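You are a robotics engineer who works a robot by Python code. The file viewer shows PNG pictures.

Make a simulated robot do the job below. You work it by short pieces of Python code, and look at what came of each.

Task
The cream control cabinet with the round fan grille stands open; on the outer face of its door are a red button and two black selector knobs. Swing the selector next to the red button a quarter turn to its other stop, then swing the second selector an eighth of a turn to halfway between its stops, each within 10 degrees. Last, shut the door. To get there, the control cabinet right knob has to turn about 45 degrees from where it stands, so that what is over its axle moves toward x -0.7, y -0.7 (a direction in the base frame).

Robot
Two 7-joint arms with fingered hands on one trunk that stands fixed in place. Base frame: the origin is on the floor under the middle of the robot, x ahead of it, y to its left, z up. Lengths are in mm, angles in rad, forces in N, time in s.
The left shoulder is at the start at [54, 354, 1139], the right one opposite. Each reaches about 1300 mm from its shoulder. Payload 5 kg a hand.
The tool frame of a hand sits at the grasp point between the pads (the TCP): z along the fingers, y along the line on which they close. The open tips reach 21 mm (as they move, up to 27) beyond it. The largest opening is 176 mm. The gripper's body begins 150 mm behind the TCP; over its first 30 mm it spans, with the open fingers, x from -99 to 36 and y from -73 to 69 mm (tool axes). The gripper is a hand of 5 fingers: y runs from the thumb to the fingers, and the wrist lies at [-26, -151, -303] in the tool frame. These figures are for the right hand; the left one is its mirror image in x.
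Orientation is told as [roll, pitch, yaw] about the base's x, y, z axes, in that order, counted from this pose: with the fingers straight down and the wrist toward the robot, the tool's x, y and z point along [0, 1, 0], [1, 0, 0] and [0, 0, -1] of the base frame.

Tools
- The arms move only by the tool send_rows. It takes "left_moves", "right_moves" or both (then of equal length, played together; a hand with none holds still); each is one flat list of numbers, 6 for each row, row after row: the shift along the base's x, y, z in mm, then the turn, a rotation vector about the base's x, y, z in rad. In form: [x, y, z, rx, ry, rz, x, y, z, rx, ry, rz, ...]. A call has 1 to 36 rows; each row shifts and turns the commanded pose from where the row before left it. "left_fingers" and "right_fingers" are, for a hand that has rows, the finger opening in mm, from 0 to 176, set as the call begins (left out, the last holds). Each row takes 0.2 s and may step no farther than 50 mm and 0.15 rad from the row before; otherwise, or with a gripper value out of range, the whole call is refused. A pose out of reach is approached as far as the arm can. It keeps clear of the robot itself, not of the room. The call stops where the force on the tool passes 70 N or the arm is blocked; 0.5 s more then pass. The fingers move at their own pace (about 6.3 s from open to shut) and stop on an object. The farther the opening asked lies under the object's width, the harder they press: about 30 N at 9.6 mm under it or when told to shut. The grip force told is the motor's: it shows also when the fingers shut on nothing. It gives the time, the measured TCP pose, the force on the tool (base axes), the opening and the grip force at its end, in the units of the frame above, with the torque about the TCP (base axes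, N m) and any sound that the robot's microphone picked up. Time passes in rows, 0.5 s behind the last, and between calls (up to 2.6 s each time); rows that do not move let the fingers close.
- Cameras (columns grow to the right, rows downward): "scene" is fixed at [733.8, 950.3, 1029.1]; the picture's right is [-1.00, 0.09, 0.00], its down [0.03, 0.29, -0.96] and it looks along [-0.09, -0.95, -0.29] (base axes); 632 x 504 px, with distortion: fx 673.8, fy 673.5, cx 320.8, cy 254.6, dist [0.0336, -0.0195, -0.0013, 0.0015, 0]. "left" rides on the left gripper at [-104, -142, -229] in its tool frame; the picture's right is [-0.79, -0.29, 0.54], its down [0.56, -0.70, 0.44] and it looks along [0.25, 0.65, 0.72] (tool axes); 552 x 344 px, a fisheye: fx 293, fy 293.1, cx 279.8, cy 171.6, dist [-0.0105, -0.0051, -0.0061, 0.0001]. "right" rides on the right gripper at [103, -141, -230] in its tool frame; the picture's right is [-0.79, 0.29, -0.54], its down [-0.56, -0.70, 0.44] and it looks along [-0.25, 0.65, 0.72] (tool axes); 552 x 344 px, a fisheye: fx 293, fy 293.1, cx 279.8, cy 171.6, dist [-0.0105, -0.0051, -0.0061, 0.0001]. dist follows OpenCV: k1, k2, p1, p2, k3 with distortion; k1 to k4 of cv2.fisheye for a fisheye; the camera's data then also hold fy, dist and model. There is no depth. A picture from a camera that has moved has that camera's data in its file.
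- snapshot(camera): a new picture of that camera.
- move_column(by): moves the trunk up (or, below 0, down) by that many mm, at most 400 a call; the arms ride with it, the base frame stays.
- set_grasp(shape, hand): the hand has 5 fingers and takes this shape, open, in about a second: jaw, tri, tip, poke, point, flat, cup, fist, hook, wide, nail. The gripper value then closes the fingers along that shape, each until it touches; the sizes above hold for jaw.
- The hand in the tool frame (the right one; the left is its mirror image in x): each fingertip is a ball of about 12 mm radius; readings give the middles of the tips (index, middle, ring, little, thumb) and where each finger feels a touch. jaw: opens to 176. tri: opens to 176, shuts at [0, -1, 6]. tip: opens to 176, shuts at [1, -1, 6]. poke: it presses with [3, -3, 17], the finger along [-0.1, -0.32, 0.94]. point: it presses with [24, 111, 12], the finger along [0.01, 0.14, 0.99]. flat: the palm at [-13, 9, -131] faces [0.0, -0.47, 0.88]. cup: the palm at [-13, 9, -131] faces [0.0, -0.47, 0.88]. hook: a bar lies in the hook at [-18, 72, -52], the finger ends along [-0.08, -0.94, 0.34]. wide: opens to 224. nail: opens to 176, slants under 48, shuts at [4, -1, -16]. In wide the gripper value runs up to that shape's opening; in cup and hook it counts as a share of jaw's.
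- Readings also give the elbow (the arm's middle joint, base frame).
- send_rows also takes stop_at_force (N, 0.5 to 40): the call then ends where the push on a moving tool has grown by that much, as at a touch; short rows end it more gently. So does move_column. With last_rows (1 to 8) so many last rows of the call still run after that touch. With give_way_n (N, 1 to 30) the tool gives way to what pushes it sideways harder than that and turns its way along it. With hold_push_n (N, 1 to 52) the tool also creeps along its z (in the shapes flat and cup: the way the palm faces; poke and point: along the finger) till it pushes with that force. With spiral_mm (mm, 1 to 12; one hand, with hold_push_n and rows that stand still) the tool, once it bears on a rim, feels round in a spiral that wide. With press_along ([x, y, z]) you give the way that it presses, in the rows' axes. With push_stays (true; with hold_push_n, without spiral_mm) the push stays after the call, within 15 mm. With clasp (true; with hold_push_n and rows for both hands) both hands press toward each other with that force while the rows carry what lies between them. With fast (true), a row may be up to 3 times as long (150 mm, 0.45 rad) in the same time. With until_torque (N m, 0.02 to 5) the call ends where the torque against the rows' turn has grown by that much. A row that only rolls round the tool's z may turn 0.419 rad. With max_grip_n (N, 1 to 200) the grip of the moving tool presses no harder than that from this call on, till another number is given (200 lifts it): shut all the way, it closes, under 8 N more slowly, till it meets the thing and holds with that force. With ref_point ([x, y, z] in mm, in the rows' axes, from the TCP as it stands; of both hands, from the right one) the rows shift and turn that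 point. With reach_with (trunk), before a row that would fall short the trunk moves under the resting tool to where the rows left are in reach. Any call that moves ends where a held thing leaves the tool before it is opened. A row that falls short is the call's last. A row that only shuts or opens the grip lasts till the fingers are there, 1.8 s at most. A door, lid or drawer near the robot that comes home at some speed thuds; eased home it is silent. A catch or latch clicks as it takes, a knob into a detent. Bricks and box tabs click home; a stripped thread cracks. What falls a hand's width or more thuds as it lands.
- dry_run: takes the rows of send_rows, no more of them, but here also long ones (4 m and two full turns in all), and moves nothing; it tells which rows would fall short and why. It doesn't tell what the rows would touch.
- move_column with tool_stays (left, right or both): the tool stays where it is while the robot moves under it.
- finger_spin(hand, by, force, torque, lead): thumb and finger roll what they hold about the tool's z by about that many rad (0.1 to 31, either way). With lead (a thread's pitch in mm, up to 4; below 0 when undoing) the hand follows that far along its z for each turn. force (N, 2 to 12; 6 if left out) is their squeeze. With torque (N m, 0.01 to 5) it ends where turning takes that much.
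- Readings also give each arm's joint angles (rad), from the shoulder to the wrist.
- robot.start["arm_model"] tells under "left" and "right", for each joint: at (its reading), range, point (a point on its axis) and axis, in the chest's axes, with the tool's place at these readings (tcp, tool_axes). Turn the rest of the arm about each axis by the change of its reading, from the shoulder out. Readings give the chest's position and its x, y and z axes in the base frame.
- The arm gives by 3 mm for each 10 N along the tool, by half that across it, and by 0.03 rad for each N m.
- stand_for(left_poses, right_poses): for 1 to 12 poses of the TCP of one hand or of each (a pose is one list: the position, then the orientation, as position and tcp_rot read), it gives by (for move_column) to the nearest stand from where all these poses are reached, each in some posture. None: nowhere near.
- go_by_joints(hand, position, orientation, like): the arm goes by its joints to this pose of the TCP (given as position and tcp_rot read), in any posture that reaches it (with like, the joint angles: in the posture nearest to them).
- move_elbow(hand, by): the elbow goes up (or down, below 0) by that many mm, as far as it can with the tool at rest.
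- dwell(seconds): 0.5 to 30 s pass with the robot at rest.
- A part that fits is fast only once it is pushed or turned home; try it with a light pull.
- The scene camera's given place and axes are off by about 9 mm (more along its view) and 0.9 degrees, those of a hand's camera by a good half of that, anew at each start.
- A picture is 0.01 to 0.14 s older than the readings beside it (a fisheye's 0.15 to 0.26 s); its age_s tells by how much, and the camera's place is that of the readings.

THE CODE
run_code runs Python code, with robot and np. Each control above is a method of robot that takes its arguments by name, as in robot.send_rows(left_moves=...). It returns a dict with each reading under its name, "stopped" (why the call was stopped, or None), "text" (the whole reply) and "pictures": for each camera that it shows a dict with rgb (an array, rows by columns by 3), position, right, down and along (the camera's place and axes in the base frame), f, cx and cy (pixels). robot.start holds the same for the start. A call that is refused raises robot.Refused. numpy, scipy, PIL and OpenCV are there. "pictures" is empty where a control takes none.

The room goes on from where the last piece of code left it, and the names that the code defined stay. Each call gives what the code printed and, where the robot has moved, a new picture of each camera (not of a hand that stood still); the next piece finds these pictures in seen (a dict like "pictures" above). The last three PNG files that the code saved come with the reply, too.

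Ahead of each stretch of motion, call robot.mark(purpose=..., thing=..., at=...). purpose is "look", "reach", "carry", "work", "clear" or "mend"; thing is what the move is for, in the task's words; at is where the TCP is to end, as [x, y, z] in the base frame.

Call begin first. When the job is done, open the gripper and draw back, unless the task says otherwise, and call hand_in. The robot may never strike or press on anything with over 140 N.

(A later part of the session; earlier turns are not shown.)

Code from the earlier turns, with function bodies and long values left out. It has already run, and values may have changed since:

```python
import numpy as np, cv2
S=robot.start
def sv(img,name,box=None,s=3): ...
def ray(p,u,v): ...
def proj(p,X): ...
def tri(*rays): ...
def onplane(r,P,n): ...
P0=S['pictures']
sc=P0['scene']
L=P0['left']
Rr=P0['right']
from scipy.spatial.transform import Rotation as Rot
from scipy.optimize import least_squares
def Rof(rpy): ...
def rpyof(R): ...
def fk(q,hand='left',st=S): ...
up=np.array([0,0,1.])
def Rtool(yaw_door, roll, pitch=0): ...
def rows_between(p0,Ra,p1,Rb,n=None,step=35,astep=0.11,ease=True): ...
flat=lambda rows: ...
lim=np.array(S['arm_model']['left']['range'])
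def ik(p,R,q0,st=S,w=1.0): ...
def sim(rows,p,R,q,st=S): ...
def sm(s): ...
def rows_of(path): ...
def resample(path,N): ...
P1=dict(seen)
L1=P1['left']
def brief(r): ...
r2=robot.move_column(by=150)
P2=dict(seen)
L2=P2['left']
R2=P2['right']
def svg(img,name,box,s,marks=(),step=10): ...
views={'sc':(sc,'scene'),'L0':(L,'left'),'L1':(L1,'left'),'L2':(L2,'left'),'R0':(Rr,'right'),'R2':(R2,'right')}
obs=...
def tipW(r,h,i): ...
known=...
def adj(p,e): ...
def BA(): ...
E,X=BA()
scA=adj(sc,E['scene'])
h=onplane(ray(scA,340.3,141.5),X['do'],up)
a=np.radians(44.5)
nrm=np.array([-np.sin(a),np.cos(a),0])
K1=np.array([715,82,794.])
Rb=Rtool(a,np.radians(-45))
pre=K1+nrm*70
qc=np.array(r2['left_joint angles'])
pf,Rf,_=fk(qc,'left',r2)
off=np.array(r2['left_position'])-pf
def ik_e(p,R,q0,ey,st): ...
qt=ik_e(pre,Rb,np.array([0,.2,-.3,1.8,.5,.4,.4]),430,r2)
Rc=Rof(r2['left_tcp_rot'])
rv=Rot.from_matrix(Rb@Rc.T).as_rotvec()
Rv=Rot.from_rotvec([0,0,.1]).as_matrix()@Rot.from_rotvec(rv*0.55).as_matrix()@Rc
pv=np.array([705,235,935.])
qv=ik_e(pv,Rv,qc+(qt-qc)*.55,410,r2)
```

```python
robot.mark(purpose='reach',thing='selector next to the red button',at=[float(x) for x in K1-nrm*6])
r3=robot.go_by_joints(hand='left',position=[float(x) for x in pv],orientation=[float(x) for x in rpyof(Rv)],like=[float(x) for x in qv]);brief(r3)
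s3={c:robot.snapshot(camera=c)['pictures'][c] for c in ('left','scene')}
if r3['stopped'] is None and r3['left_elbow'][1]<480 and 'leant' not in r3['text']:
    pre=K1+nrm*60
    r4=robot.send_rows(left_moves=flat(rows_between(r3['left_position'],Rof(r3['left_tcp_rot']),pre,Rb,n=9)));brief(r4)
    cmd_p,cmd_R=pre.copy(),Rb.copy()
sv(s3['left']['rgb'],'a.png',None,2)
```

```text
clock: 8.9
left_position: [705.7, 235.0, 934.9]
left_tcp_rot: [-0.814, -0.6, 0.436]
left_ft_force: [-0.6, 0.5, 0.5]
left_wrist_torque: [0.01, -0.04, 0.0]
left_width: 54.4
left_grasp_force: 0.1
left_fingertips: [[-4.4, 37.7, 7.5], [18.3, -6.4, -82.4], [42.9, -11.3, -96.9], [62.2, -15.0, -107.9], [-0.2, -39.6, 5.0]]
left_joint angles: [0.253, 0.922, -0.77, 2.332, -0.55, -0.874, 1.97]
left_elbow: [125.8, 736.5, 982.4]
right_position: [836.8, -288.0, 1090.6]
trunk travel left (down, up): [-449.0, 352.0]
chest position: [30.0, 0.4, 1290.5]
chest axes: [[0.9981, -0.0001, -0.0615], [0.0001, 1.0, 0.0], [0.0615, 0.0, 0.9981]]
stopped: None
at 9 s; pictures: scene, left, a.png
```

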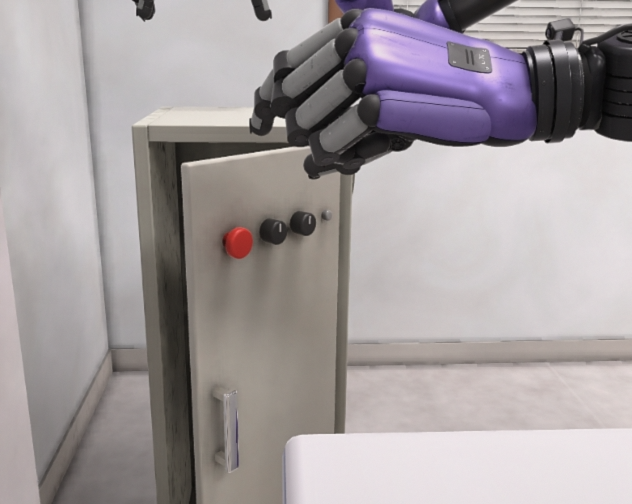

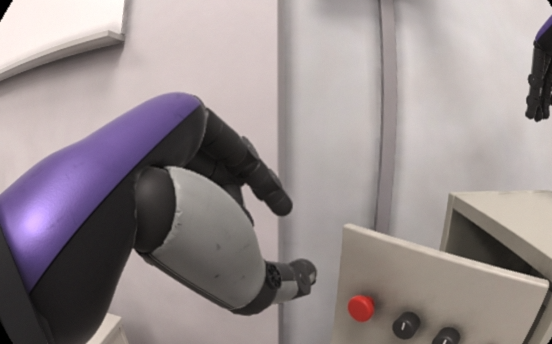

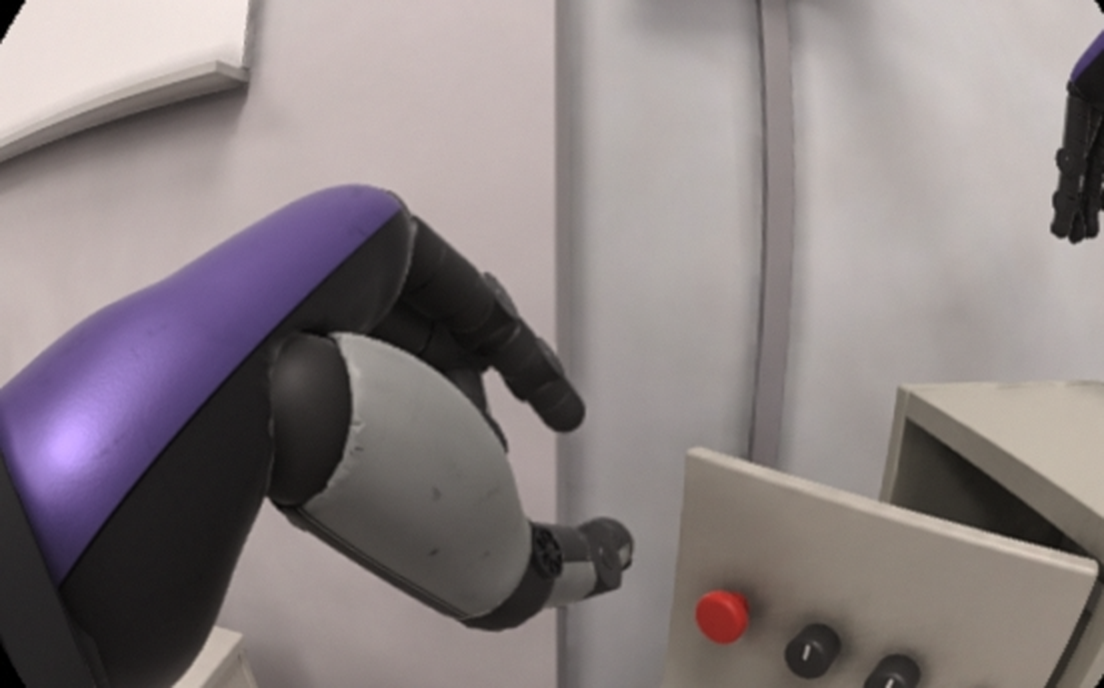

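```python
P3=dict(seen)
q3=np.array(r3['left_joint angles']);p3=np.array(r3['left_position']);R3=Rof(r3['left_tcp_rot'])
off=p3-fk(q3,'left',r3)[0];print(off)
pre=K1+nrm*60
for dz in (0,120):
    st=dict(r3);st['chest position']=list(np.array(r3['chest position'])+[-dz*.05,0,dz])
    q=ik(p3,R3,q3,st);print(dz,fk(q,'left',st)[2][3])
    _=sim(rows_between(p3,R3,pre,Rb,n=5)+rows_between(pre,Rb,K1,Rb,n=1)+rows_between(K1,Rb,K1,Rtool(a,np.radians(50)),n=4,ease=False),p3,R3,q,st)
svg(P3['left']['rgb'],'a.png',(330,180,552,344),5)
```

```text
[13.676 -0.363 -8.573]
0 [127.348 737.913 981.114]
[699. 213. 907.] [ 0.14  0.84 -0.75  2.24 -0.83 -0.75  2.16] elb [ 93. 711. 943.] wr [375. 345. 947.] 0.0
[693. 191. 879.] [ 0.08  0.77 -0.75  2.13 -1.19 -0.66  2.47] elb [ 70. 683. 913.] wr [371. 333. 879.] 0.0
[686. 169. 850.] [ 0.1   0.73 -0.85  1.99 -1.55 -0.72  2.83] elb [ 79. 666. 899.] wr [372. 319. 811.] 0.0
[679. 147. 822.] [ 0.44  0.77 -1.35  1.85 -1.57 -1.09  3.  ] elb [187. 676. 938.] wr [371. 294. 754.] 4.0
[673. 125. 794.] [ 0.56  0.69 -1.56  1.76 -1.57 -1.3   3.  ] elb [232. 643. 932.] wr [360. 255. 714.] 16.5
[715.  82. 794.] [ 0.54  0.59 -1.47  1.68 -1.57 -1.2   3.  ] elb [243. 604. 909.] wr [403. 216. 715.] 15.2
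[715.  82. 794.] [ 0.95  0.52 -2.07  1.45 -1.57 -1.58  3.  ] elb [376. 574. 999.] wr [461. 273. 659.] 3.9
[715.  82. 794.] [ 1.03  0.52 -2.15  1.34 -1.77 -1.58  2.83] elb [ 394.  574. 1022.] wr [513. 321. 653.] 0.0
[715.  82. 794.] [ 1.12  0.54 -2.22  1.33 -1.94 -1.5   2.58] elb [ 411.  586. 1057.] wr [553. 361. 679.] 0.0
[715.  82. 794.] [ 1.23  0.58 -2.28  1.38 -2.09 -1.36  2.31] elb [ 425.  604. 1104.] wr [584. 391. 726.] 0.0
120 [  86.264  706.129 1057.438]
[699. 213. 907.] [ 0.08  0.76 -0.79  2.01 -1.17 -0.65  2.45] elb [  65.  679. 1029.] wr [375. 345. 947.] 0.0
[693. 191. 879.] [ 0.11  0.72 -0.88  1.86 -1.53 -0.71  2.82] elb [  75.  661. 1016.] wr [371. 333. 879.] 0.0
[686. 169. 850.] [ 0.35  0.73 -1.27  1.73 -1.57 -1.01  3.  ] elb [ 156.  663. 1036.] wr [366. 310. 824.] 4.6
[679. 147. 822.] [ 0.44  0.66 -1.44  1.65 -1.57 -1.18  3.  ] elb [ 190.  633. 1026.] wr [354. 273. 789.] 17.6
[673. 125. 794.] [ 0.5   0.58 -1.58  1.55 -1.57 -1.33  3.  ] elb [ 219.  599. 1017.] wr [343. 240. 753.] 31.8
[715.  82. 794.] [ 0.5   0.5  -1.5   1.48 -1.57 -1.24  3.  ] elb [ 229.  561. 1001.] wr [384. 201. 757.] 31.0
[715.  82. 794.] [ 0.81  0.41 -2.04  1.21 -1.57 -1.59  3.  ] elb [ 340.  524. 1058.] wr [433. 260. 691.] 21.2
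[715.  82. 794.] [ 0.91  0.27 -2.35  0.89 -1.58 -1.78  3.  ] elb [ 381.  465. 1073.] wr [512. 321. 654.] 0.4
[715.  82. 794.] [ 0.99  0.29 -2.45  0.88 -1.72 -1.75  2.7 ] elb [ 403.  473. 1102.] wr [553. 361. 679.] 0.0
[715.  82. 794.] [ 1.11  0.32 -2.55  0.98 -1.85 -1.63  2.35] elb [ 433.  492. 1151.] wr [584. 391. 726.] 0.0
at 9 s; pictures: a.png
```

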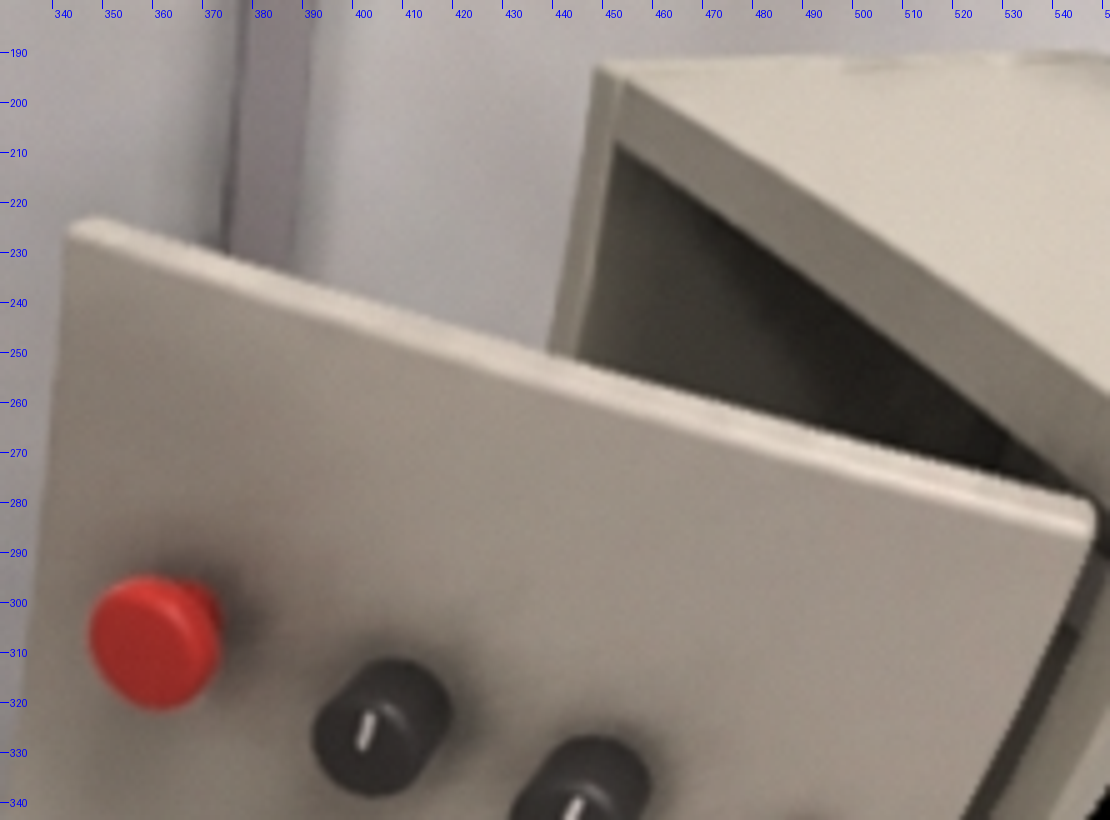

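```python
robot.mark(purpose='mend',thing='left elbow clear of the appliance beside it',at=[float(x) for x in p3])
r4=robot.move_column(by=90,tool_stays='both');brief(r4)
q4=np.array(r4['left_joint angles']);p4=np.array(r4['left_position']);R4=Rof(r4['left_tcp_rot'])
off=p4-fk(q4,'left',r4)[0]
q=q4
for ey in (650,600,550,500,450,420,390):
    q=ik_e(p4,R4,q,ey,r4);print(q,fk(q,'left',r4)[2][3])
```

```text
clock: 11.0
left_position: [705.7, 234.6, 934.2]
left_tcp_rot: [-0.814, -0.6, 0.436]
left_ft_force: [0.2, 0.5, -0.6]
left_wrist_torque: [-0.02, 0.02, 0.01]
left_width: 54.7
left_grasp_force: 0.1
left_fingertips: [[-5.5, 37.4, 6.4], [18.3, -6.4, -82.4], [42.9, -11.3, -96.9], [62.2, -15.0, -107.9], [-0.2, -39.6, 5.0]]
left_joint angles: [0.136, 0.853, -0.782, 2.171, -0.766, -0.757, 2.107]
left_elbow: [92.7, 710.0, 1037.3]
right_position: [837.0, -288.6, 1089.0]
the left forearm leant on something, up to 10 N
trunk travel left (down, up): [-539.0, 262.0]
chest position: [25.8, -0.9, 1382.1]
chest axes: [[0.9994, -0.0001, -0.0339], [0.0001, 1.0, -0.0001], [0.0339, 0.0001, 0.9994]]
stopped: None
[-0.048  0.672 -0.509  2.178 -0.601 -0.612  1.781] [ 33.572 650.    977.263]
[-0.122  0.544 -0.38   2.178 -0.465 -0.535  1.539] [  1.251 600.    945.686]
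[-0.168  0.425 -0.282  2.178 -0.3   -0.484  1.283] [-22.116 550.    922.881]
[-0.197  0.313 -0.2    2.178 -0.115 -0.458  1.015] [-38.851 500.    906.573]
[-0.216  0.204 -0.128  2.178  0.073 -0.456  0.747] [-50.132 450.    895.608]
[-0.223  0.14  -0.088  2.178  0.181 -0.465  0.593] [-54.562 420.    891.319]
[-0.227  0.077 -0.048  2.178  0.281 -0.48   0.447] [-57.344 390.    888.646]
at 11 s; pictures: scene
```

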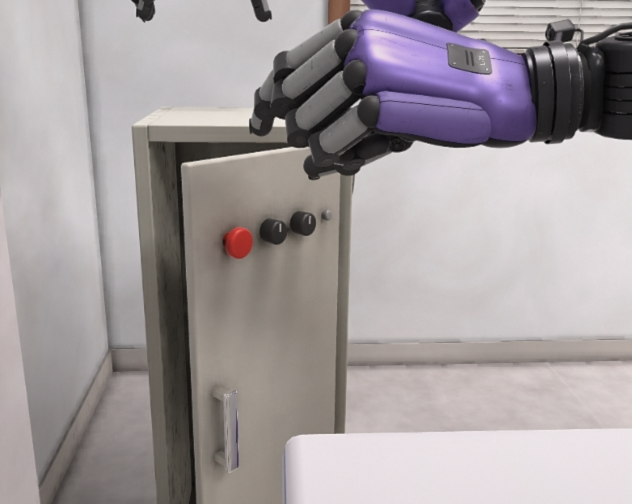

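```python
P4=dict(seen)
def edge(img):
    g=img.astype(float).mean(2);out=[]
    for u in (310,330,420,500,560,620):
        pr=img[415:445,u-8:u+8,2].astype(float).mean(1);d=np.diff(pr);i=d.argmax();w=np.clip(d[i-2:i+3],0,None);out.append(415+(w@np.arange(i-2,i+3))/w.sum())
    pr=g[470:500,270:300].mean(0);d=np.clip(np.diff(pr),0,None);out.append(270+(d@np.arange(len(d)))/d.sum())
    return np.array(out)
for P in (P0,P1,P2,P3,P4): print(edge(P['scene']['rgb']))
r=robot.dwell(seconds=0.5);brief(r)
print(robot.dry_run(left_moves=flat(rows_between(p4,R4,pre,Rb,n=9)))['text'])
```

```text
[432.423 431.771 429.127 426.869 425.546 423.817 285.932]
[433.361 432.87  431.123 429.537 428.6   427.462 287.919]
[433.349 432.829 431.16  429.283 428.55  427.306 287.725]
[433.339 432.864 431.247 429.529 428.634 427.491 287.717]
[433.341 432.86  431.284 429.491 428.592 427.492 287.799]
clock: 11.5
left_position: [705.7, 234.5, 934.7]
left_tcp_rot: [-0.815, -0.602, 0.434]
left_ft_force: [0.3, 0.3, 0.4]
left_mean force: [0.25, 0.25, 0.23]
left_wrist_torque: [0.02, -0.04, 0.01]
left_width: 54.6
left_grasp_force: 0.0
left_fingertips: [[-5.5, 39.2, 6.7], [18.3, -6.4, -82.4], [42.9, -11.3, -96.9], [62.2, -15.0, -107.9], [-0.2, -39.6, 5.0]]
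left_joint angles: [0.138, 0.853, -0.784, 2.171, -0.764, -0.759, 2.107]
left_elbow: [92.7, 710.0, 1037.3]
right_position: [836.8, -286.7, 1089.3]
right_mean force: [-0.28, -0.03, -0.06]
trunk travel left (down, up): [-539.0, 262.0]
chest position: [25.7, -1.0, 1382.2]
chest axes: [[0.9994, -0.0001, -0.0338], [0.0001, 1.0, 0.0], [0.0338, 0.0, 0.9994]]
stopped: None
every row is in reach
left fingertips at the last pose, as now bent (base frame): [[694.0, 137.0, 826.0], [621.0, 189.0, 777.0], [620.0, 210.0, 756.0], [621.0, 226.0, 740.0], [656.0, 102.0, 767.0]]
at 12 s; pictures: scene
```

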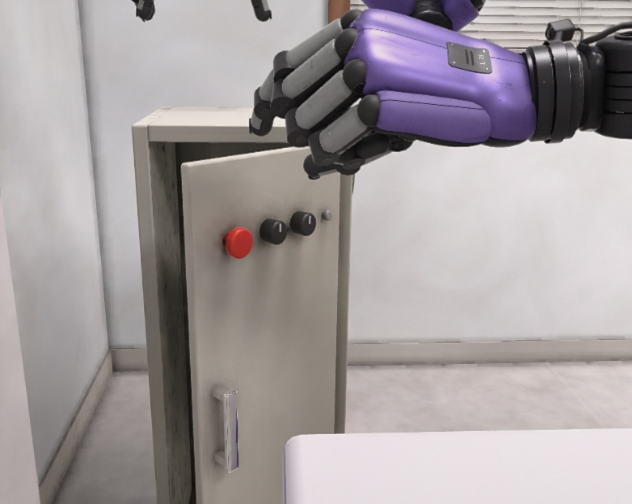

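```python
views['L3']=(P3['left'],'left')
obs['m1']['L3']=(402.7,325.7);obs['red']['L3']=(360.4,308.1);obs['do']['L3']=(342.6,226.3);obs['di']['L3']=(349.3,222.4)
obs['A']['L3']=(448.6,192.3);obs['A2']['L3']=(454,195.3);obs['in']['L3']=(452.3,207.6)
obs['ho']={'sc':(340.3,141.5),'L3':(548.8,287.6)}
E,X=BA()
for k,v in X.items(): print(k,v)
print(np.degrees(np.arctan2(*(X['do']-X['ho'])[1::-1])),np.linalg.norm(X['do']-X['ho']))
p5=np.array([725,185,925.]);R5=Rot.from_rotvec([0,0,.33]).as_matrix()@R4
_,_,q=sim(rows_between(p4,R4,p5,R5,n=4),p4,R4,q4,r4)
T=p5+np.array([[0,50,18],[0,-50,18],[101,72,-20],[-40,90,-60]])@R5.T;print(((T-X['do'])@nrm).round(),T[:,2].round())
for ey in (620,580,540,500,460,420):
    q=ik_e(p5,R5,q,ey,r4);print(q,fk(q,'left',r4)[2][3])
    if ey in(500,420): _=sim(rows_between(p5,R5,pre,Rb,n=12,ease=False),p5,R5,q,r4)
```

```text
E [[  0.833   2.128 -12.762  -0.007  -0.007  -0.006]
 [ -4.306   2.163   0.634  -0.003   0.007  -0.006]
 [  6.1    -1.021   0.102  -0.001   0.005   0.003]] rms 0.9104527378976918 known res [-0.33   0.997  0.235 -0.902 -0.255 -2.953]
m1 [717.561  79.723 797.024]
m2 [674.905  38.037 796.591]
red [770.903 126.789 790.008]
A [931.03  -65.738 918.429]
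A2 [909.007 -66.456 918.699]
B [601.632 -65.602 913.139]
B2 [623.37  -66.861 914.122]
C [ 930.895 -371.188  919.629]
do [825.962 155.856 895.141]
di [836.2   145.15  896.406]
lamp [645.276 -19.272 789.123]
in [907.852 -65.973 895.114]
ho [621.63  -56.588 892.807]
46.11493242827597 294.76963438797804
[711. 222. 932.] [ 0.15  0.77 -0.8   2.18 -0.75 -0.88  2.03] elb [ 102.  683. 1011.] wr [ 382.  315. 1013.] 0.0
[715. 210. 930.] [ 0.15  0.68 -0.82  2.17 -0.79 -0.98  1.99] elb [107. 647. 983.] wr [ 380.  276. 1011.] 0.0
[720. 197. 927.] [ 0.16  0.59 -0.84  2.14 -0.84 -1.08  1.95] elb [112. 609. 958.] wr [ 381.  236. 1009.] 0.0
[725. 185. 925.] [ 0.16  0.5  -0.85  2.11 -0.9  -1.17  1.93] elb [117. 568. 937.] wr [ 383.  197. 1006.] 0.0
[ 78.  79. 174. 107.] [ 943.  887.  916. 1034.]
[ 0.395  0.629 -1.131  2.108 -0.829 -1.36   2.097] [198.526 620.    992.591]
[ 0.203  0.528 -0.9    2.108 -0.89  -1.205  1.958] [132.245 580.    946.453]
[ 0.086  0.433 -0.755  2.108 -0.922 -1.087  1.857] [ 86.344 540.    919.66 ]
[ 0.004  0.342 -0.646  2.108 -0.939 -0.985  1.768] [ 50.478 500.    902.392]
[721. 180. 914.] [-0.02  0.36 -0.65  2.08 -1.01 -0.9   1.88] elb [ 37. 511. 905.] wr [377. 206. 980.] 0.0
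[716. 175. 903.] [-0.05  0.38 -0.64  2.04 -1.1  -0.82  2.01] elb [ 27. 520. 908.] wr [372. 216. 954.] 0.0
[712. 170. 892.] [-0.06  0.4  -0.65  2.   -1.21 -0.76  2.16] elb [ 19. 527. 911.] wr [368. 224. 927.] 0.0
[708. 165. 881.] [-0.07  0.42 -0.66  1.95 -1.34 -0.72  2.33] elb [ 17. 536. 915.] wr [365. 233. 899.] 0.0
[703. 160. 870.] [-0.06  0.45 -0.69  1.9  -1.48 -0.71  2.51] elb [ 21. 548. 919.] wr [364. 241. 872.] 0.0
[699. 155. 860.] [-0.03  0.47 -0.74  1.84 -1.61 -0.72  2.7 ] elb [ 31. 560. 924.] wr [364. 248. 844.] 0.0
[695. 150. 849.] [-0.    0.5  -0.79  1.77 -1.72 -0.76  2.87] elb [ 45. 569. 929.] wr [365. 255. 817.] 0.0
[690. 145. 838.] [ 0.1   0.56 -0.94  1.7  -1.76 -0.88  3.  ] elb [ 84. 592. 944.] wr [367. 262. 789.] 0.0
[686. 140. 827.] [ 0.37  0.65 -1.35  1.67 -1.57 -1.16  3.  ] elb [179. 625. 988.] wr [364. 258. 776.] 5.8
[682. 135. 816.] [ 0.41  0.64 -1.42  1.65 -1.57 -1.21  3.  ] elb [193. 621. 991.] wr [359. 252. 767.] 13.1
[677. 130. 805.] [ 0.45  0.62 -1.5   1.63 -1.57 -1.26  3.  ] elb [208. 616. 994.] wr [355. 247. 757.] 20.5
[673. 125. 794.] [ 0.49  0.61 -1.57  1.6  -1.57 -1.32  3.  ] elb [223. 609. 997.] wr [350. 243. 745.] 28.0
[-0.059  0.254 -0.557  2.108 -0.946 -0.892  1.685] [ 21.283 460.    891.457]
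[-0.11   0.168 -0.482  2.108 -0.943 -0.806  1.601] [ -2.827 420.    885.349]
[721. 180. 914.] [-0.14  0.18 -0.47  2.08 -1.01 -0.7   1.71] elb [-18. 427. 888.] wr [377. 206. 980.] 0.0
[716. 175. 903.] [-0.17  0.19 -0.45  2.04 -1.1  -0.6   1.84] elb [-33. 430. 890.] wr [372. 216. 954.] 0.0
[712. 170. 892.] [-0.2   0.19 -0.43  2.   -1.24 -0.51  2.  ] elb [-44. 431. 891.] wr [368. 224. 927.] 0.0
[708. 165. 881.] [-0.2   0.21 -0.43  1.95 -1.42 -0.46  2.24] elb [-46. 443. 894.] wr [365. 233. 899.] 0.0
[703. 160. 870.] [-0.18  0.28 -0.49  1.9  -1.6  -0.49  2.5 ] elb [-34. 475. 899.] wr [364. 241. 872.] 0.0
[699. 155. 860.] [-0.14  0.35 -0.56  1.84 -1.75 -0.56  2.73] elb [-15. 506. 906.] wr [364. 248. 844.] 0.0
[695. 150. 849.] [-0.09  0.4  -0.64  1.77 -1.86 -0.63  2.92] elb [  5. 530. 913.] wr [365. 255. 817.] 0.0
[690. 145. 838.] [ 0.1   0.56 -0.94  1.7  -1.76 -0.88  3.  ] elb [ 83. 592. 944.] wr [367. 261. 789.] 0.0
[686. 140. 827.] [ 0.37  0.65 -1.35  1.67 -1.57 -1.16  3.  ] elb [179. 625. 988.] wr [364. 258. 776.] 5.8
[682. 135. 816.] [ 0.41  0.64 -1.42  1.65 -1.57 -1.21  3.  ] elb [193. 621. 991.] wr [359. 252. 767.] 13.1
[677. 130. 805.] [ 0.45  0.62 -1.5   1.63 -1.57 -1.26  3.  ] elb [208. 616. 994.] wr [355. 247. 757.] 20.5
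[673. 125. 794.] [ 0.49  0.61 -1.57  1.6  -1.57 -1.32  3.  ] elb [223. 609. 997.] wr [350. 243. 745.] 28.0
at 12 s; pictures: none, as the robot has not moved
```

```python
a=np.radians(45);nrm=np.array([-np.sin(a),np.cos(a),0]);dr=np.array([np.cos(a),np.sin(a),0])
K1=np.array([717.5,79.8,790.]);K2=np.array([675,38,789.5]);Rb=Rtool(a,np.radians(-45));pre=K1+nrm*60
def ik_q3(p,R,q0,v,st):
    def f(q):
        pp,RR,pts=fk(q,'left',st)
        return np.r_[pp+off-p,300*Rot.from_matrix(RR@R.T).as_rotvec(),100*(q[2]-v)]
    return least_squares(f,q0).x
for roll in (-45,0,45):
    q=np.array([0.5,0.5,-1.5,1.48,-1.57,-1.24,3.0])
    for v in (-2.8,-2.4,-2,-1.6,-1.2,-.8,-.4):
        qq=ik_q3(K1,Rtool(a,np.radians(roll)),q,v,r4);print(roll,qq.round(2),fk(qq,'left',r4)[2][3].round())
base=rows_between(p4,R4,pre,Rb,n=9)
for sg in (-1,1):
    print(robot.dry_run(left_moves=flat(base+[list(np.r_[0,0,0,-nrm*sg*.15])]*20))['text'])
```

```text
-45 [ 1.1   0.05 -2.8   1.25 -0.64 -2.02  3.67] [ 454.  366. 1117.]
-45 [ 0.97  0.27 -2.4   1.25 -1.07 -1.81  3.48] [ 410.  462. 1076.]
-45 [ 0.78  0.4  -2.    1.25 -1.4  -1.58  3.39] [ 342.  518. 1027.]
-45 [ 0.55  0.45 -1.6   1.25 -1.69 -1.35  3.39] [265. 537. 980.]
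-45 [ 0.33  0.41 -1.2   1.25 -2.01 -1.14  3.45] [185. 523. 936.]
-45 [ 0.13  0.29 -0.8   1.25 -2.41 -0.94  3.62] [107. 472. 901.]
-45 [-0.02  0.09 -0.4   1.25 -2.97 -0.83  3.94] [ 45. 382. 881.]
0 [ 1.05  0.12 -2.8   1.   -1.12 -2.    3.04] [ 438.  402. 1097.]
0 [ 0.95  0.29 -2.4   1.   -1.51 -1.8   2.98] [ 402.  472. 1070.]
0 [ 0.8   0.4  -2.    1.   -1.85 -1.6   3.  ] [ 350.  515. 1033.]
0 [ 0.62  0.43 -1.6   1.   -2.17 -1.44  3.08] [291. 530. 993.]
0 [ 0.43  0.41 -1.2   1.   -2.51 -1.31  3.21] [231. 519. 954.]
0 [ 0.27  0.31 -0.8   1.   -2.91 -1.23  3.39] [176. 480. 919.]
0 [ 0.16  0.15 -0.4   1.   -3.35 -1.22  3.62] [133. 413. 895.]
45 [ 1.18  0.22 -2.8   1.05 -1.58 -1.78  2.37] [ 464.  450. 1154.]
45 [ 1.07  0.39 -2.4   1.05 -1.94 -1.57  2.41] [ 424.  521. 1125.]
45 [ 0.91  0.5  -2.    1.05 -2.27 -1.41  2.51] [ 373.  562. 1084.]
45 [ 0.72  0.54 -1.6   1.05 -2.6  -1.29  2.65] [ 318.  576. 1039.]
45 [ 0.53  0.51 -1.2   1.05 -2.95 -1.22  2.83] [263. 566. 993.]
45 [ 0.37  0.41 -0.8   1.05 -3.34 -1.22  3.03] [213. 528. 949.]
45 [ 0.25  0.25 -0.4   1.05 -3.75 -1.31  3.24] [173. 462. 914.]
every row is in reach
left fingertips at the last pose, as now bent (base frame): [[666.0, 104.0, 757.0], [609.0, 173.0, 807.0], [587.0, 172.0, 826.0], [569.0, 169.0, 841.0], [695.0, 136.0, 823.0]]
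every row is in reach
left fingertips at the last pose, as now bent (base frame): [[660.0, 98.0, 763.0], [613.0, 177.0, 809.0], [594.0, 179.0, 832.0], [580.0, 180.0, 850.0], [701.0, 142.0, 815.0]]
at 12 s; pictures: scene
```

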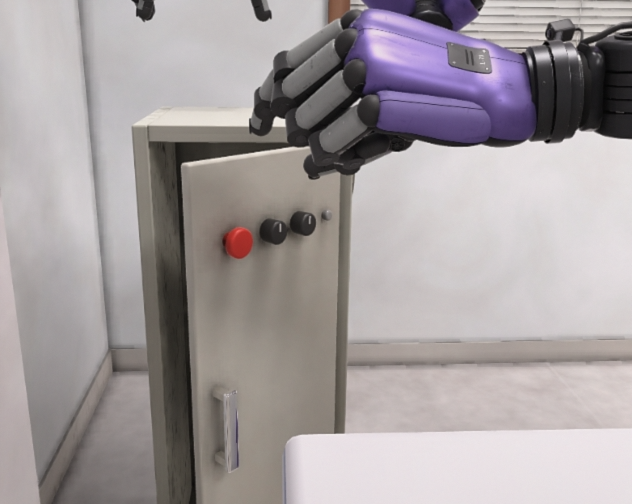

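```python
for yw,pp in((.33,[725,185,925.]),(.2,[730,190,920.]),(.1,[735,190,920.])):
    p5=np.array(pp);R5=Rot.from_rotvec([0,0,yw]).as_matrix()@R4
    rr=rows_between(p4,R4,p5,R5,n=4)
    print(yw);_=sim(rr,p4,R4,q4,r4)
    rr=rr+rows_between(p5,R5,pre,Rb,n=10)+rows_between(pre,Rb,K1,Rb,n=2)+rows_between(K1,Rb,K1,Rtool(a,np.radians(50)),n=4,ease=False)
    print(robot.dry_run(left_moves=flat(rr))['text'])
```

```text
0.33
[711. 222. 932.] [ 0.15  0.77 -0.8   2.18 -0.75 -0.88  2.03] elb [ 102.  683. 1011.] wr [ 382.  315. 1013.] 0.0
[715. 210. 930.] [ 0.15  0.68 -0.82  2.17 -0.79 -0.98  1.99] elb [107. 647. 983.] wr [ 380.  276. 1011.] 0.0
[720. 197. 927.] [ 0.16  0.59 -0.84  2.14 -0.84 -1.08  1.95] elb [112. 609. 958.] wr [ 381.  236. 1009.] 0.0
[725. 185. 925.] [ 0.16  0.5  -0.85  2.11 -0.9  -1.17  1.93] elb [117. 568. 937.] wr [ 383.  197. 1006.] 0.0
left hand would fall short: row 11, 12, 13, 14, 15, 16, 17, 18, 19 (row 11: joint 7 at its end (1 is at the shoulder); short by 10.0 mm and 0.052 rad; another posture of the arm reaches the last pose; with reach_with the robot looks for a place from which the rows are in reach)
left fingertips at the last pose, as now bent (base frame): [[698.0, 52.0, 812.0], [671.0, 150.0, 800.0], [674.0, 175.0, 816.0], [677.0, 193.0, 829.0], [742.0, 98.0, 765.0]]
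0.2
[712. 223. 931.] [ 0.15  0.8  -0.8   2.17 -0.74 -0.84  2.05] elb [ 104.  692. 1019.] wr [ 386.  326. 1012.] 0.0
[718. 212. 927.] [ 0.16  0.73 -0.82  2.16 -0.76 -0.9   2.02] elb [109. 668. 999.] wr [ 388.  299. 1008.] 0.0
[724. 201. 924.] [ 0.17  0.67 -0.83  2.14 -0.79 -0.96  1.99] elb [114. 642. 981.] wr [ 390.  272. 1005.] 0.0
[730. 190. 920.] [ 0.18  0.61 -0.84  2.11 -0.82 -1.02  1.97] elb [119. 615. 964.] wr [ 393.  244. 1001.] 0.0
every row is in reach
left fingertips at the last pose, as now bent (base frame): [[699.0, 52.0, 812.0], [671.0, 150.0, 800.0], [675.0, 175.0, 816.0], [678.0, 193.0, 829.0], [742.0, 98.0, 765.0]]
0.1
[713. 223. 931.] [ 0.16  0.81 -0.8   2.16 -0.73 -0.8   2.06] elb [ 105.  698. 1025.] wr [ 390.  334. 1012.] 0.0
[720. 212. 927.] [ 0.18  0.77 -0.82  2.15 -0.74 -0.84  2.04] elb [ 112.  681. 1011.] wr [ 395.  315. 1008.] 0.0
[728. 201. 924.] [ 0.19  0.72 -0.83  2.13 -0.75 -0.87  2.02] elb [119. 663. 998.] wr [ 400.  296. 1005.] 0.0
[735. 190. 920.] [ 0.2   0.68 -0.84  2.11 -0.76 -0.9   2.  ] elb [125. 645. 985.] wr [ 405.  277. 1001.] 0.0
every row is in reach
left fingertips at the last pose, as now bent (base frame): [[698.0, 52.0, 812.0], [671.0, 150.0, 800.0], [674.0, 175.0, 816.0], [677.0, 193.0, 829.0], [742.0, 98.0, 765.0]]
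at 12 s; pictures: scene
```

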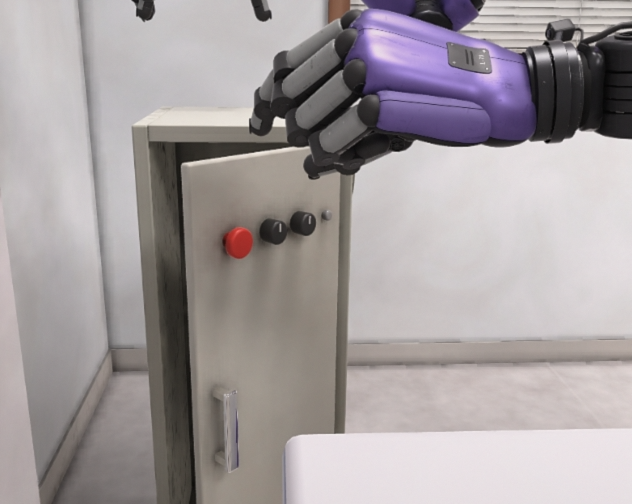

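```python
pre=K1+nrm*65
r=robot.snapshot(camera='scene')
ps,Rs=pv.copy(),Rv.copy()
rv=Rot.from_matrix(Rb@Rs.T).as_rotvec();path=[]
for i in range(41):
    s=i/40
    p=(1-s)**2*ps+2*s*(1-s)*np.array([738,188,918.])+s*s*pre
    R=Rot.from_rotvec([0,0,0.13*2*s*(1-s)]).as_matrix()@Rot.from_rotvec(rv*s*s).as_matrix()@Rs
    path.append((p,R))
rows=rows_of(resample(path,13))
t=robot.dry_run(left_moves=flat(rows+rows_between(pre,Rb,K1,Rb,n=2)+rows_between(K1,Rb,K1,Rtool(a,np.radians(50)),n=4,ease=False)))['text'];print(t)
if t.startswith('every row'):
    robot.mark(purpose='reach',thing='selector next to the red button',at=[float(x) for x in K1-nrm*5])
    r5=robot.send_rows(left_moves=flat(rows));brief(r5);cmd_p,cmd_R=pre.copy(),Rb.copy()
    print(pre,rpyof(Rb))
```

```text
every row is in reach
left fingertips at the last pose, as now bent (base frame): [[699.0, 51.0, 811.0], [672.0, 150.0, 799.0], [675.0, 174.0, 815.0], [678.0, 193.0, 829.0], [743.0, 98.0, 764.0]]
clock: 12.4
left_position: [706.7, 237.4, 937.2]
left_tcp_rot: [-0.814, -0.6, 0.432]
left_ft_force: [-0.5, 0.3, 0.6]
left_wrist_torque: [-0.01, 0.01, -0.01]
left_width: 54.4
left_grasp_force: 0.0
left_fingertips: [[-4.7, 38.6, 7.0], [18.3, -6.4, -82.4], [42.9, -11.3, -96.9], [62.2, -15.0, -107.9], [-0.2, -39.6, 5.0]]
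left_joint angles: [0.122, 0.845, -0.757, 2.175, -0.75, -0.745, 2.086]
left_elbow: [89.2, 712.0, 1034.7]
right_position: [836.9, -286.5, 1089.1]
left joints allow a turn about the tool's z of: [0.698, -2.269]
the left forearm leant on something, up to 68 N
trunk travel left (down, up): [-540.0, 261.0]
chest position: [26.1, -1.3, 1381.8]
chest axes: [[0.9994, -0.0001, -0.0342], [0.0001, 1.0, 0.0002], [0.0342, -0.0002, 0.9994]]
hardest press of base, trunk or arm so far: 31 N
stops so far: 1
stopped in row 1 (left hand): the arm was blocked; the commanded pose is now the measured one
stopped: stopped in row 1 (left hand): the arm was blocked; the commanded pose is now the measured one
[671.538 125.762 790.   ] [-1.571 -0.785  0.785]
at 12 s; hardest press of base, trunk or arm so far: 31 N; pictures: scene
```

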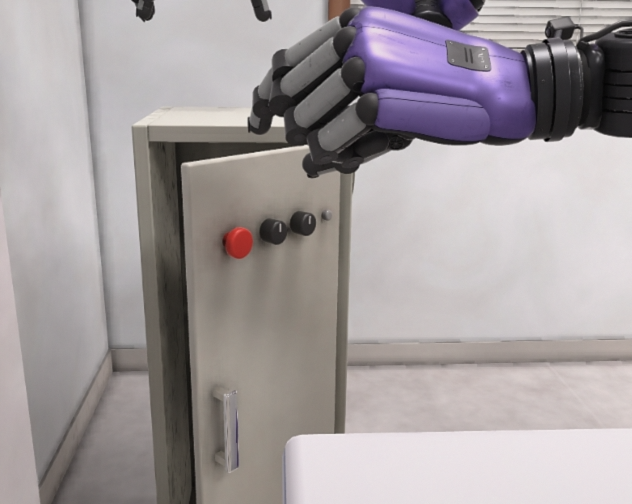

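```python
print(r5['right_joint angles'],r5['right_elbow'],r5['right_tcp_rot'])
qr=np.array(r5['right_joint angles']);pr=np.array(r5['right_position']);Rr0=Rof(r5['right_tcp_rot'])
offr=pr-fk(qr,'right',r5)[0];limr=np.array(S['arm_model']['right']['range'])
def camR(p,R):
    c=dict(Rr);c['position']=p+R@[103,-141,-230];c['right']=R@[-.79,.29,-.54];c['down']=R@[-.56,-.70,.44];c['along']=R@[-.25,.65,.72];return c
tg=np.array([60,620,900.])
for px in((110,130),(150,90),(250,60),(110,200)):
    def f(q):
        p,R,pts=fk(q,'right',r5);p=p+offr
        return np.r_[(q-qr)*[2,2,2,2,1,1,1],(proj(camR(p,R),tg)[0]-px)/10,max(0,1100-p[2])/20]
    o=least_squares(f,qr,bounds=(limr[:,0]+.02,limr[:,1]-.02));p,R,pts=fk(o.x,'right',r5)
    print(px,o.x,p+offr,rpyof(R),np.linalg.norm(Rot.from_matrix(R@Rr0.T).as_rotvec()),camR(p+offr,R)['position'],proj(camR(p+offr,R),[[90,710,1036],[392,354,1008],[0,600,500],[-200,600,1000],[400,700,870],[0,700,1400]]).round())
```

```text
[0.84, 0.337, -0.396, 1.833, 0.386, -1.838, 0.471] [396.5, -505.9, 1080.1] [-0.002, 0.001, -0.002]
(110, 130) [ 0.835  0.393 -0.462  1.86   0.21  -1.721  0.163] [ 873.854 -352.929 1105.344] [-0.36  -0.138  0.186] 0.4160501693864287 [ 679.575 -208.998 1263.247] [[194. 135.]
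 [ 14.  72.]
 [-59. 159.]
 [372. 182.]
 [-24.  12.]
 [663. 459.]]
(150, 90) [ 0.825  0.407 -0.503  1.877  0.196 -1.673 -0.028] [ 877.274 -353.623 1102.266] [-0.532 -0.098  0.369] 0.6367517943104984 [ 659.014 -217.696 1233.719] [[211. 109.]
 [ 63.  -4.]
 [-25.  72.]
 [423. 242.]
 [ 31. -70.]
 [479. 511.]]
(250, 60) [ 0.805  0.449 -0.593  1.909  0.074 -1.474 -0.426] [ 916.258 -361.641 1134.912] [-0.975 -0.001  0.691] 1.1780786651821424 [ 649.411 -260.314 1178.717] [[ 269.   45.]
 [ 233.  -99.]
 [ 144.  -25.]
 [ 341.  413.]
 [ 219. -174.]
 [ 256.  249.]]
(110, 200) [ 0.849  0.384 -0.413  1.837  0.17  -1.759  0.408] [ 883.202 -369.89  1122.15 ] [-0.171 -0.189 -0.087] 0.2730025428233586 [ 718.3   -214.347 1301.057] [[215. 173.]
 [ 11. 185.]
 [-47. 278.]
 [330. 154.]
 [-42. 137.]
 [880. 248.]]
at 12 s; hardest press of base, trunk or arm so far: 31 N; pictures: none, as the robot has not moved
```

```python
cands=[]
for px in((130,150),(160,90),(250,70),(110,220)):
    def f(q):
        p,R,pts=fk(q,'right',r5);p=p+offr;o,d=ray(camR(p,R),*px);v=(tg-o)/np.linalg.norm(tg-o)
        return np.r_[(q-qr)*[2,2,2,2,1,1,1],(d-v)*30,max(0,1100-p[2])/20]
    o=least_squares(f,qr,bounds=(limr[:,0]+.15,limr[:,1]-.15));p,R,pts=fk(o.x,'right',r5);p=p+offr
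    print(px,o.x,p,rpyof(R),np.linalg.norm(Rot.from_matrix(R@Rr0.T).as_rotvec()),camR(p,R)['position'],proj(camR(p,R),[[90,710,1036],[392,354,1008],[0,600,500],[-200,600,1000],[400,700,870],[0,700,1400]]).round())
    cands.append((p,R))
    print(robot.dry_run(right_moves=flat(rows_between(pr,Rr0,p,R)))['text'])
```

```text
(130, 150) [ 0.753  0.108 -0.451  1.879  1.423 -1.826  0.476] [ 499.876   40.264 1145.38 ] [0.792 0.097 1.08 ] 1.2887923245217647 [ 524.916 -106.495 1392.823] [[122. 100.]
 [212. 150.]
 [170. 224.]
 [ 57. 159.]
 [227. 109.]
 [ 46.  22.]]
every row is in reach
right fingertips at the last pose, as now bent (base frame): [[535.0, 134.0, 1141.0], [551.0, 123.0, 1119.0], [574.0, 110.0, 1104.0], [609.0, 88.0, 1107.0], [448.0, -47.0, 1154.0]]
(160, 90) [ 0.735  0.137 -0.528  1.919  1.447 -1.857  0.251] [ 463.963   22.473 1100.361] [0.642 0.054 1.3  ] 1.4158481041678208 [ 483.017 -115.139 1353.527] [[166.  40.]
 [249. 106.]
 [177. 177.]
 [ 84.  80.]
 [268.  77.]
 [113. -57.]]
every row is in reach
right fingertips at the last pose, as now bent (base frame): [[477.0, 122.0, 1099.0], [499.0, 114.0, 1080.0], [526.0, 107.0, 1069.0], [564.0, 94.0, 1078.0], [433.0, -75.0, 1105.0]]
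(250, 70) [ 0.768  0.169 -0.654  2.014  1.606 -1.857  0.099] [ 380.918    9.209 1099.657] [0.55  0.002 1.633] 1.703827842254847 [ 422.02  -128.924 1349.903] [[269.  24.]
 [342. 116.]
 [236. 158.]
 [176.  36.]
 [357.  92.]
 [243. -86.]]
every row is in reach
right fingertips at the last pose, as now bent (base frame): [[360.0, 107.0, 1102.0], [385.0, 109.0, 1086.0], [413.0, 112.0, 1076.0], [453.0, 111.0, 1090.0], [383.0, -93.0, 1098.0]]
(110, 220) [ 0.765  0.108 -0.413  1.858  1.359 -1.729  0.672] [ 550.063   61.891 1177.972] [0.908 0.13  0.848] 1.1885510998178481 [ 565.035  -99.323 1417.093] [[ 90. 174.]
 [185. 207.]
 [167. 278.]
 [ 44. 243.]
 [191. 157.]
 [ -0. 114.]]
every row is in reach
right fingertips at the last pose, as now bent (base frame): [[606.0, 144.0, 1173.0], [617.0, 130.0, 1149.0], [634.0, 114.0, 1130.0], [663.0, 83.0, 1129.0], [480.0, -12.0, 1191.0]]
at 12 s; hardest press of base, trunk or arm so far: 31 N; pictures: scene
```

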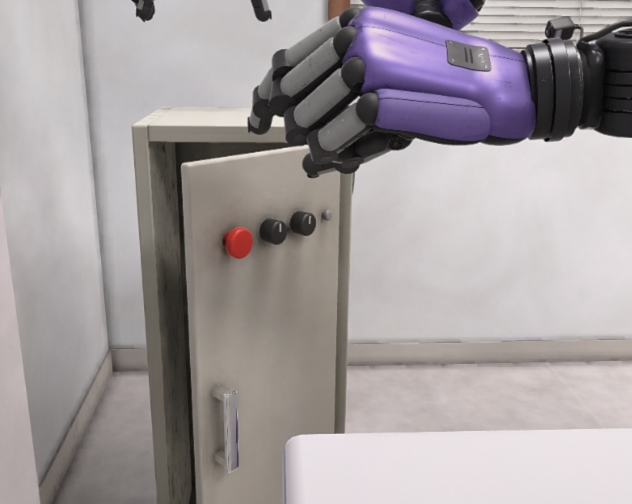

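```python
Rl=Rof([0.88,0.12,0.95]);pl=np.array([575,0,1190.])
rr=rows_between(pr,Rr0,pl,Rl,n=12)
t=robot.dry_run(right_moves=flat(rr))['text'];print(t)
if t.startswith('every row'):
    robot.mark(purpose='look',thing='what blocks the left forearm',at=[float(x) for x in pl])
    r6=robot.send_rows(right_moves=flat(rr));print(r6['text'])
    RL=robot.snapshot(camera='right')['pictures']['right'];sv(RL['rgb'],'a.png',(0,0,380,344),3)
```

```text
every row is in reach
right fingertips at the last pose, as now bent (base frame): [[622.0, 87.0, 1185.0], [635.0, 74.0, 1162.0], [654.0, 59.0, 1144.0], [686.0, 33.0, 1144.0], [512.0, -81.0, 1202.0]]
clock: 15.8
left_position: [706.3, 237.7, 937.7]
left_tcp_rot: [-0.814, -0.601, 0.434]
left_ft_force: [-0.1, 1.6, -0.4]
left_wrist_torque: [0.01, 0.02, -0.01]
left_width: 54.4
left_grasp_force: 0.1
left_shape: tip
left_fingertips: [[-4.7, 38.6, 7.0], [18.3, -6.4, -82.4], [42.9, -11.3, -96.9], [62.2, -15.0, -107.9], [-0.2, -39.6, 5.0]]
left_joint angles: [0.12, 0.843, -0.756, 2.173, -0.754, -0.745, 2.087]
left_elbow: [86.2, 711.1, 1034.9]
right_position: [573.7, 0.3, 1190.1]
right_tcp_rot: [0.879, 0.122, 0.948]
right_ft_force: [-0.1, 0.5, -0.8]
right_wrist_torque: [-0.02, -0.04, 0.0]
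right_width: 175.6
right_grasp_force: 0.0
right_shape: jaw
right_fingertips: [[10.9, 100.0, 6.8], [-18.9, 99.7, 7.0], [-48.8, 101.2, -0.1], [-74.8, 98.2, -32.5], [0.5, -101.4, 3.6]]
right_joint angles: [0.86, 0.248, -0.459, 1.77, 1.545, -1.707, 0.532]
right_elbow: [412.7, -457.4, 1082.0]
right joints allow a turn about the tool's z of: [2.618, -1.745]
trunk travel left (down, up): [-540.0, 261.0]
chest position: [24.7, -0.8, 1382.0]
chest axes: [[0.9994, -0.0001, -0.0335], [0.0001, 1.0, -0.0001], [0.0335, 0.0001, 0.9994]]
hardest press of base, trunk or arm so far: 31 N
stops so far: 1
at 16 s; hardest press of base, trunk or arm so far: 31 N; pictures: scene, right, a.png
```

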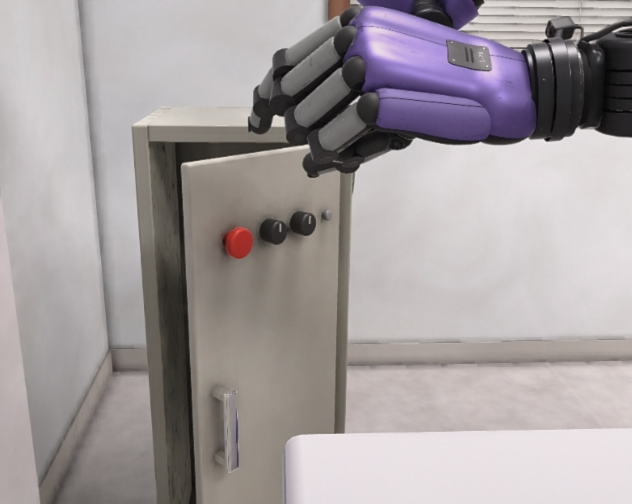

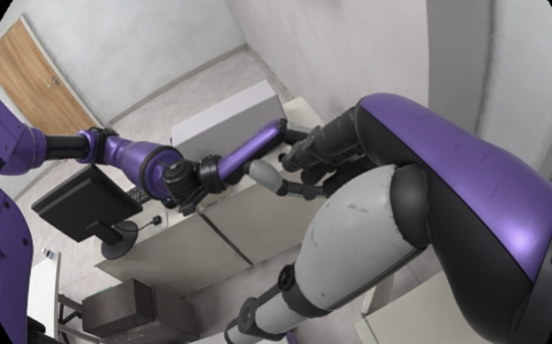

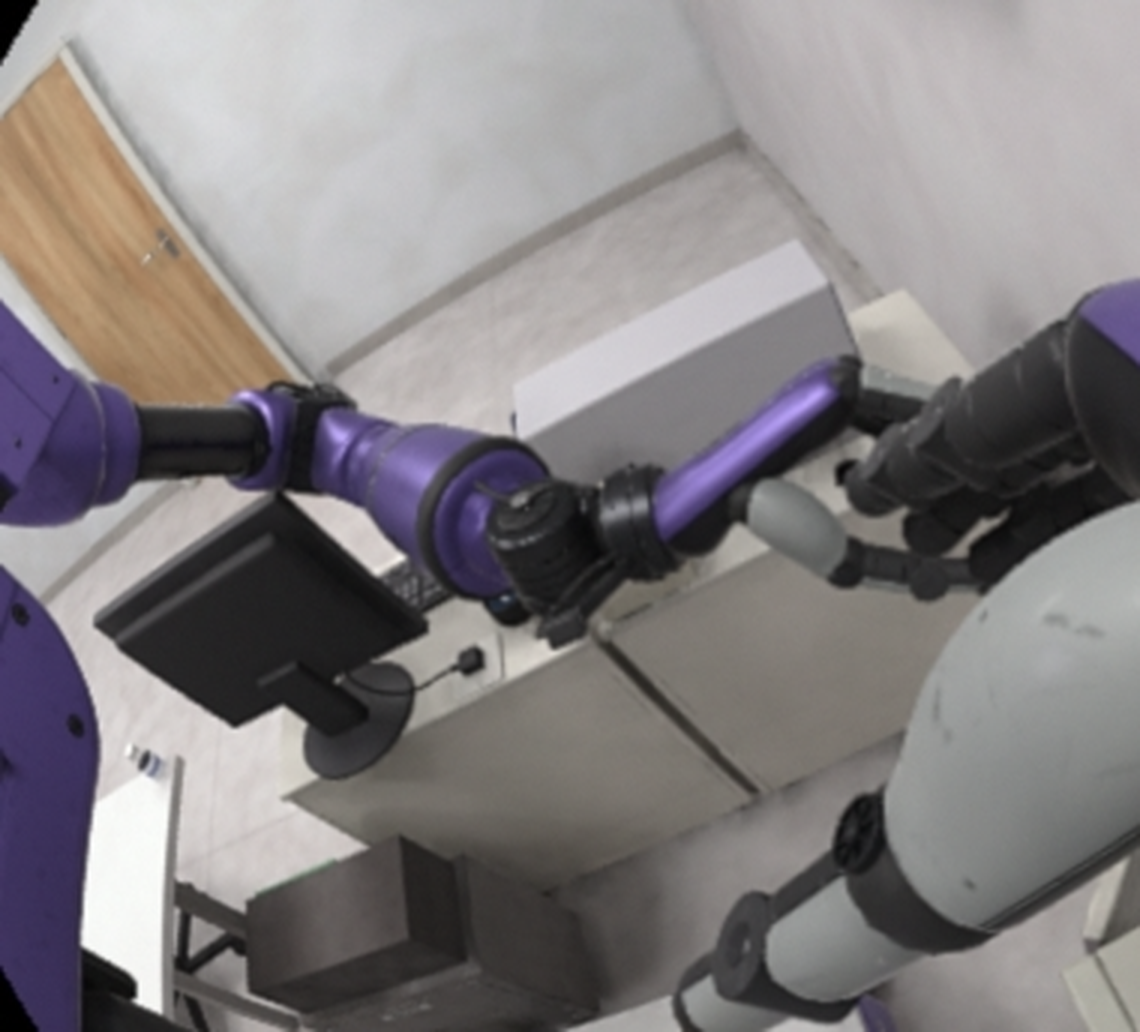

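```python
RA=adj(RL,E['right'])
b=onplane(ray(RA,119.5,240),[0,0,590],up);print('monitor base',b)
print('sideboard corner',onplane(ray(RA,95,265),[0,0,584],up),onplane(ray(RA,198,213),[0,0,584],up))
for y in (680,720):
    print(y,[onplane(ray(RA,*uv),[0,y,0],np.array([0,1.,0])).round() for uv in((93,164),(32,205),(142,208),(78,241))])
print('pc',[onplane(ray(RA,*uv),[0,0,872],up).round() for uv in((171,128),(174,145),(276,94),(265,80))])
f=onplane(ray(RA,199,336),[0,0,0],up);print('dark box foot',f,[onplane(ray(RA,*uv),f,np.array([1.,0,0])).round() for uv in((152,287),(158,320),(133,279),(138,324))])
print(proj(RA,[r6['left_elbow']]))
svg(RL['rgb'],'a.png',(20,110,190,280),6)
```

```text
monitor base [-182.502  703.627  590.   ]
sideboard corner [-363.057  636.881  584.   ] [249.89  638.608 584.   ]
680 [array([  48.,  680., 1004.]), array([-332.,  680., 1019.]), array([ 59., 680., 715.]), array([-332.,  680.,  730.])]
720 [array([ 21., 720., 983.]), array([-377.,  720.,  999.]), array([ 33., 720., 680.]), array([-377.,  720.,  696.])]
pc [array([318., 843., 872.]), array([324., 721., 872.]), array([732., 711., 872.]), array([730., 837., 872.])]
dark box foot [-171.69   357.899    0.   ] [array([-172.,  539.,  372.]), array([-172.,  365.,  361.]), array([-172.,  523.,  514.]), array([-172.,  304.,  511.])]
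[[ 96.396 147.678]]
at 16 s; hardest press of base, trunk or arm so far: 31 N; pictures: a.png
```

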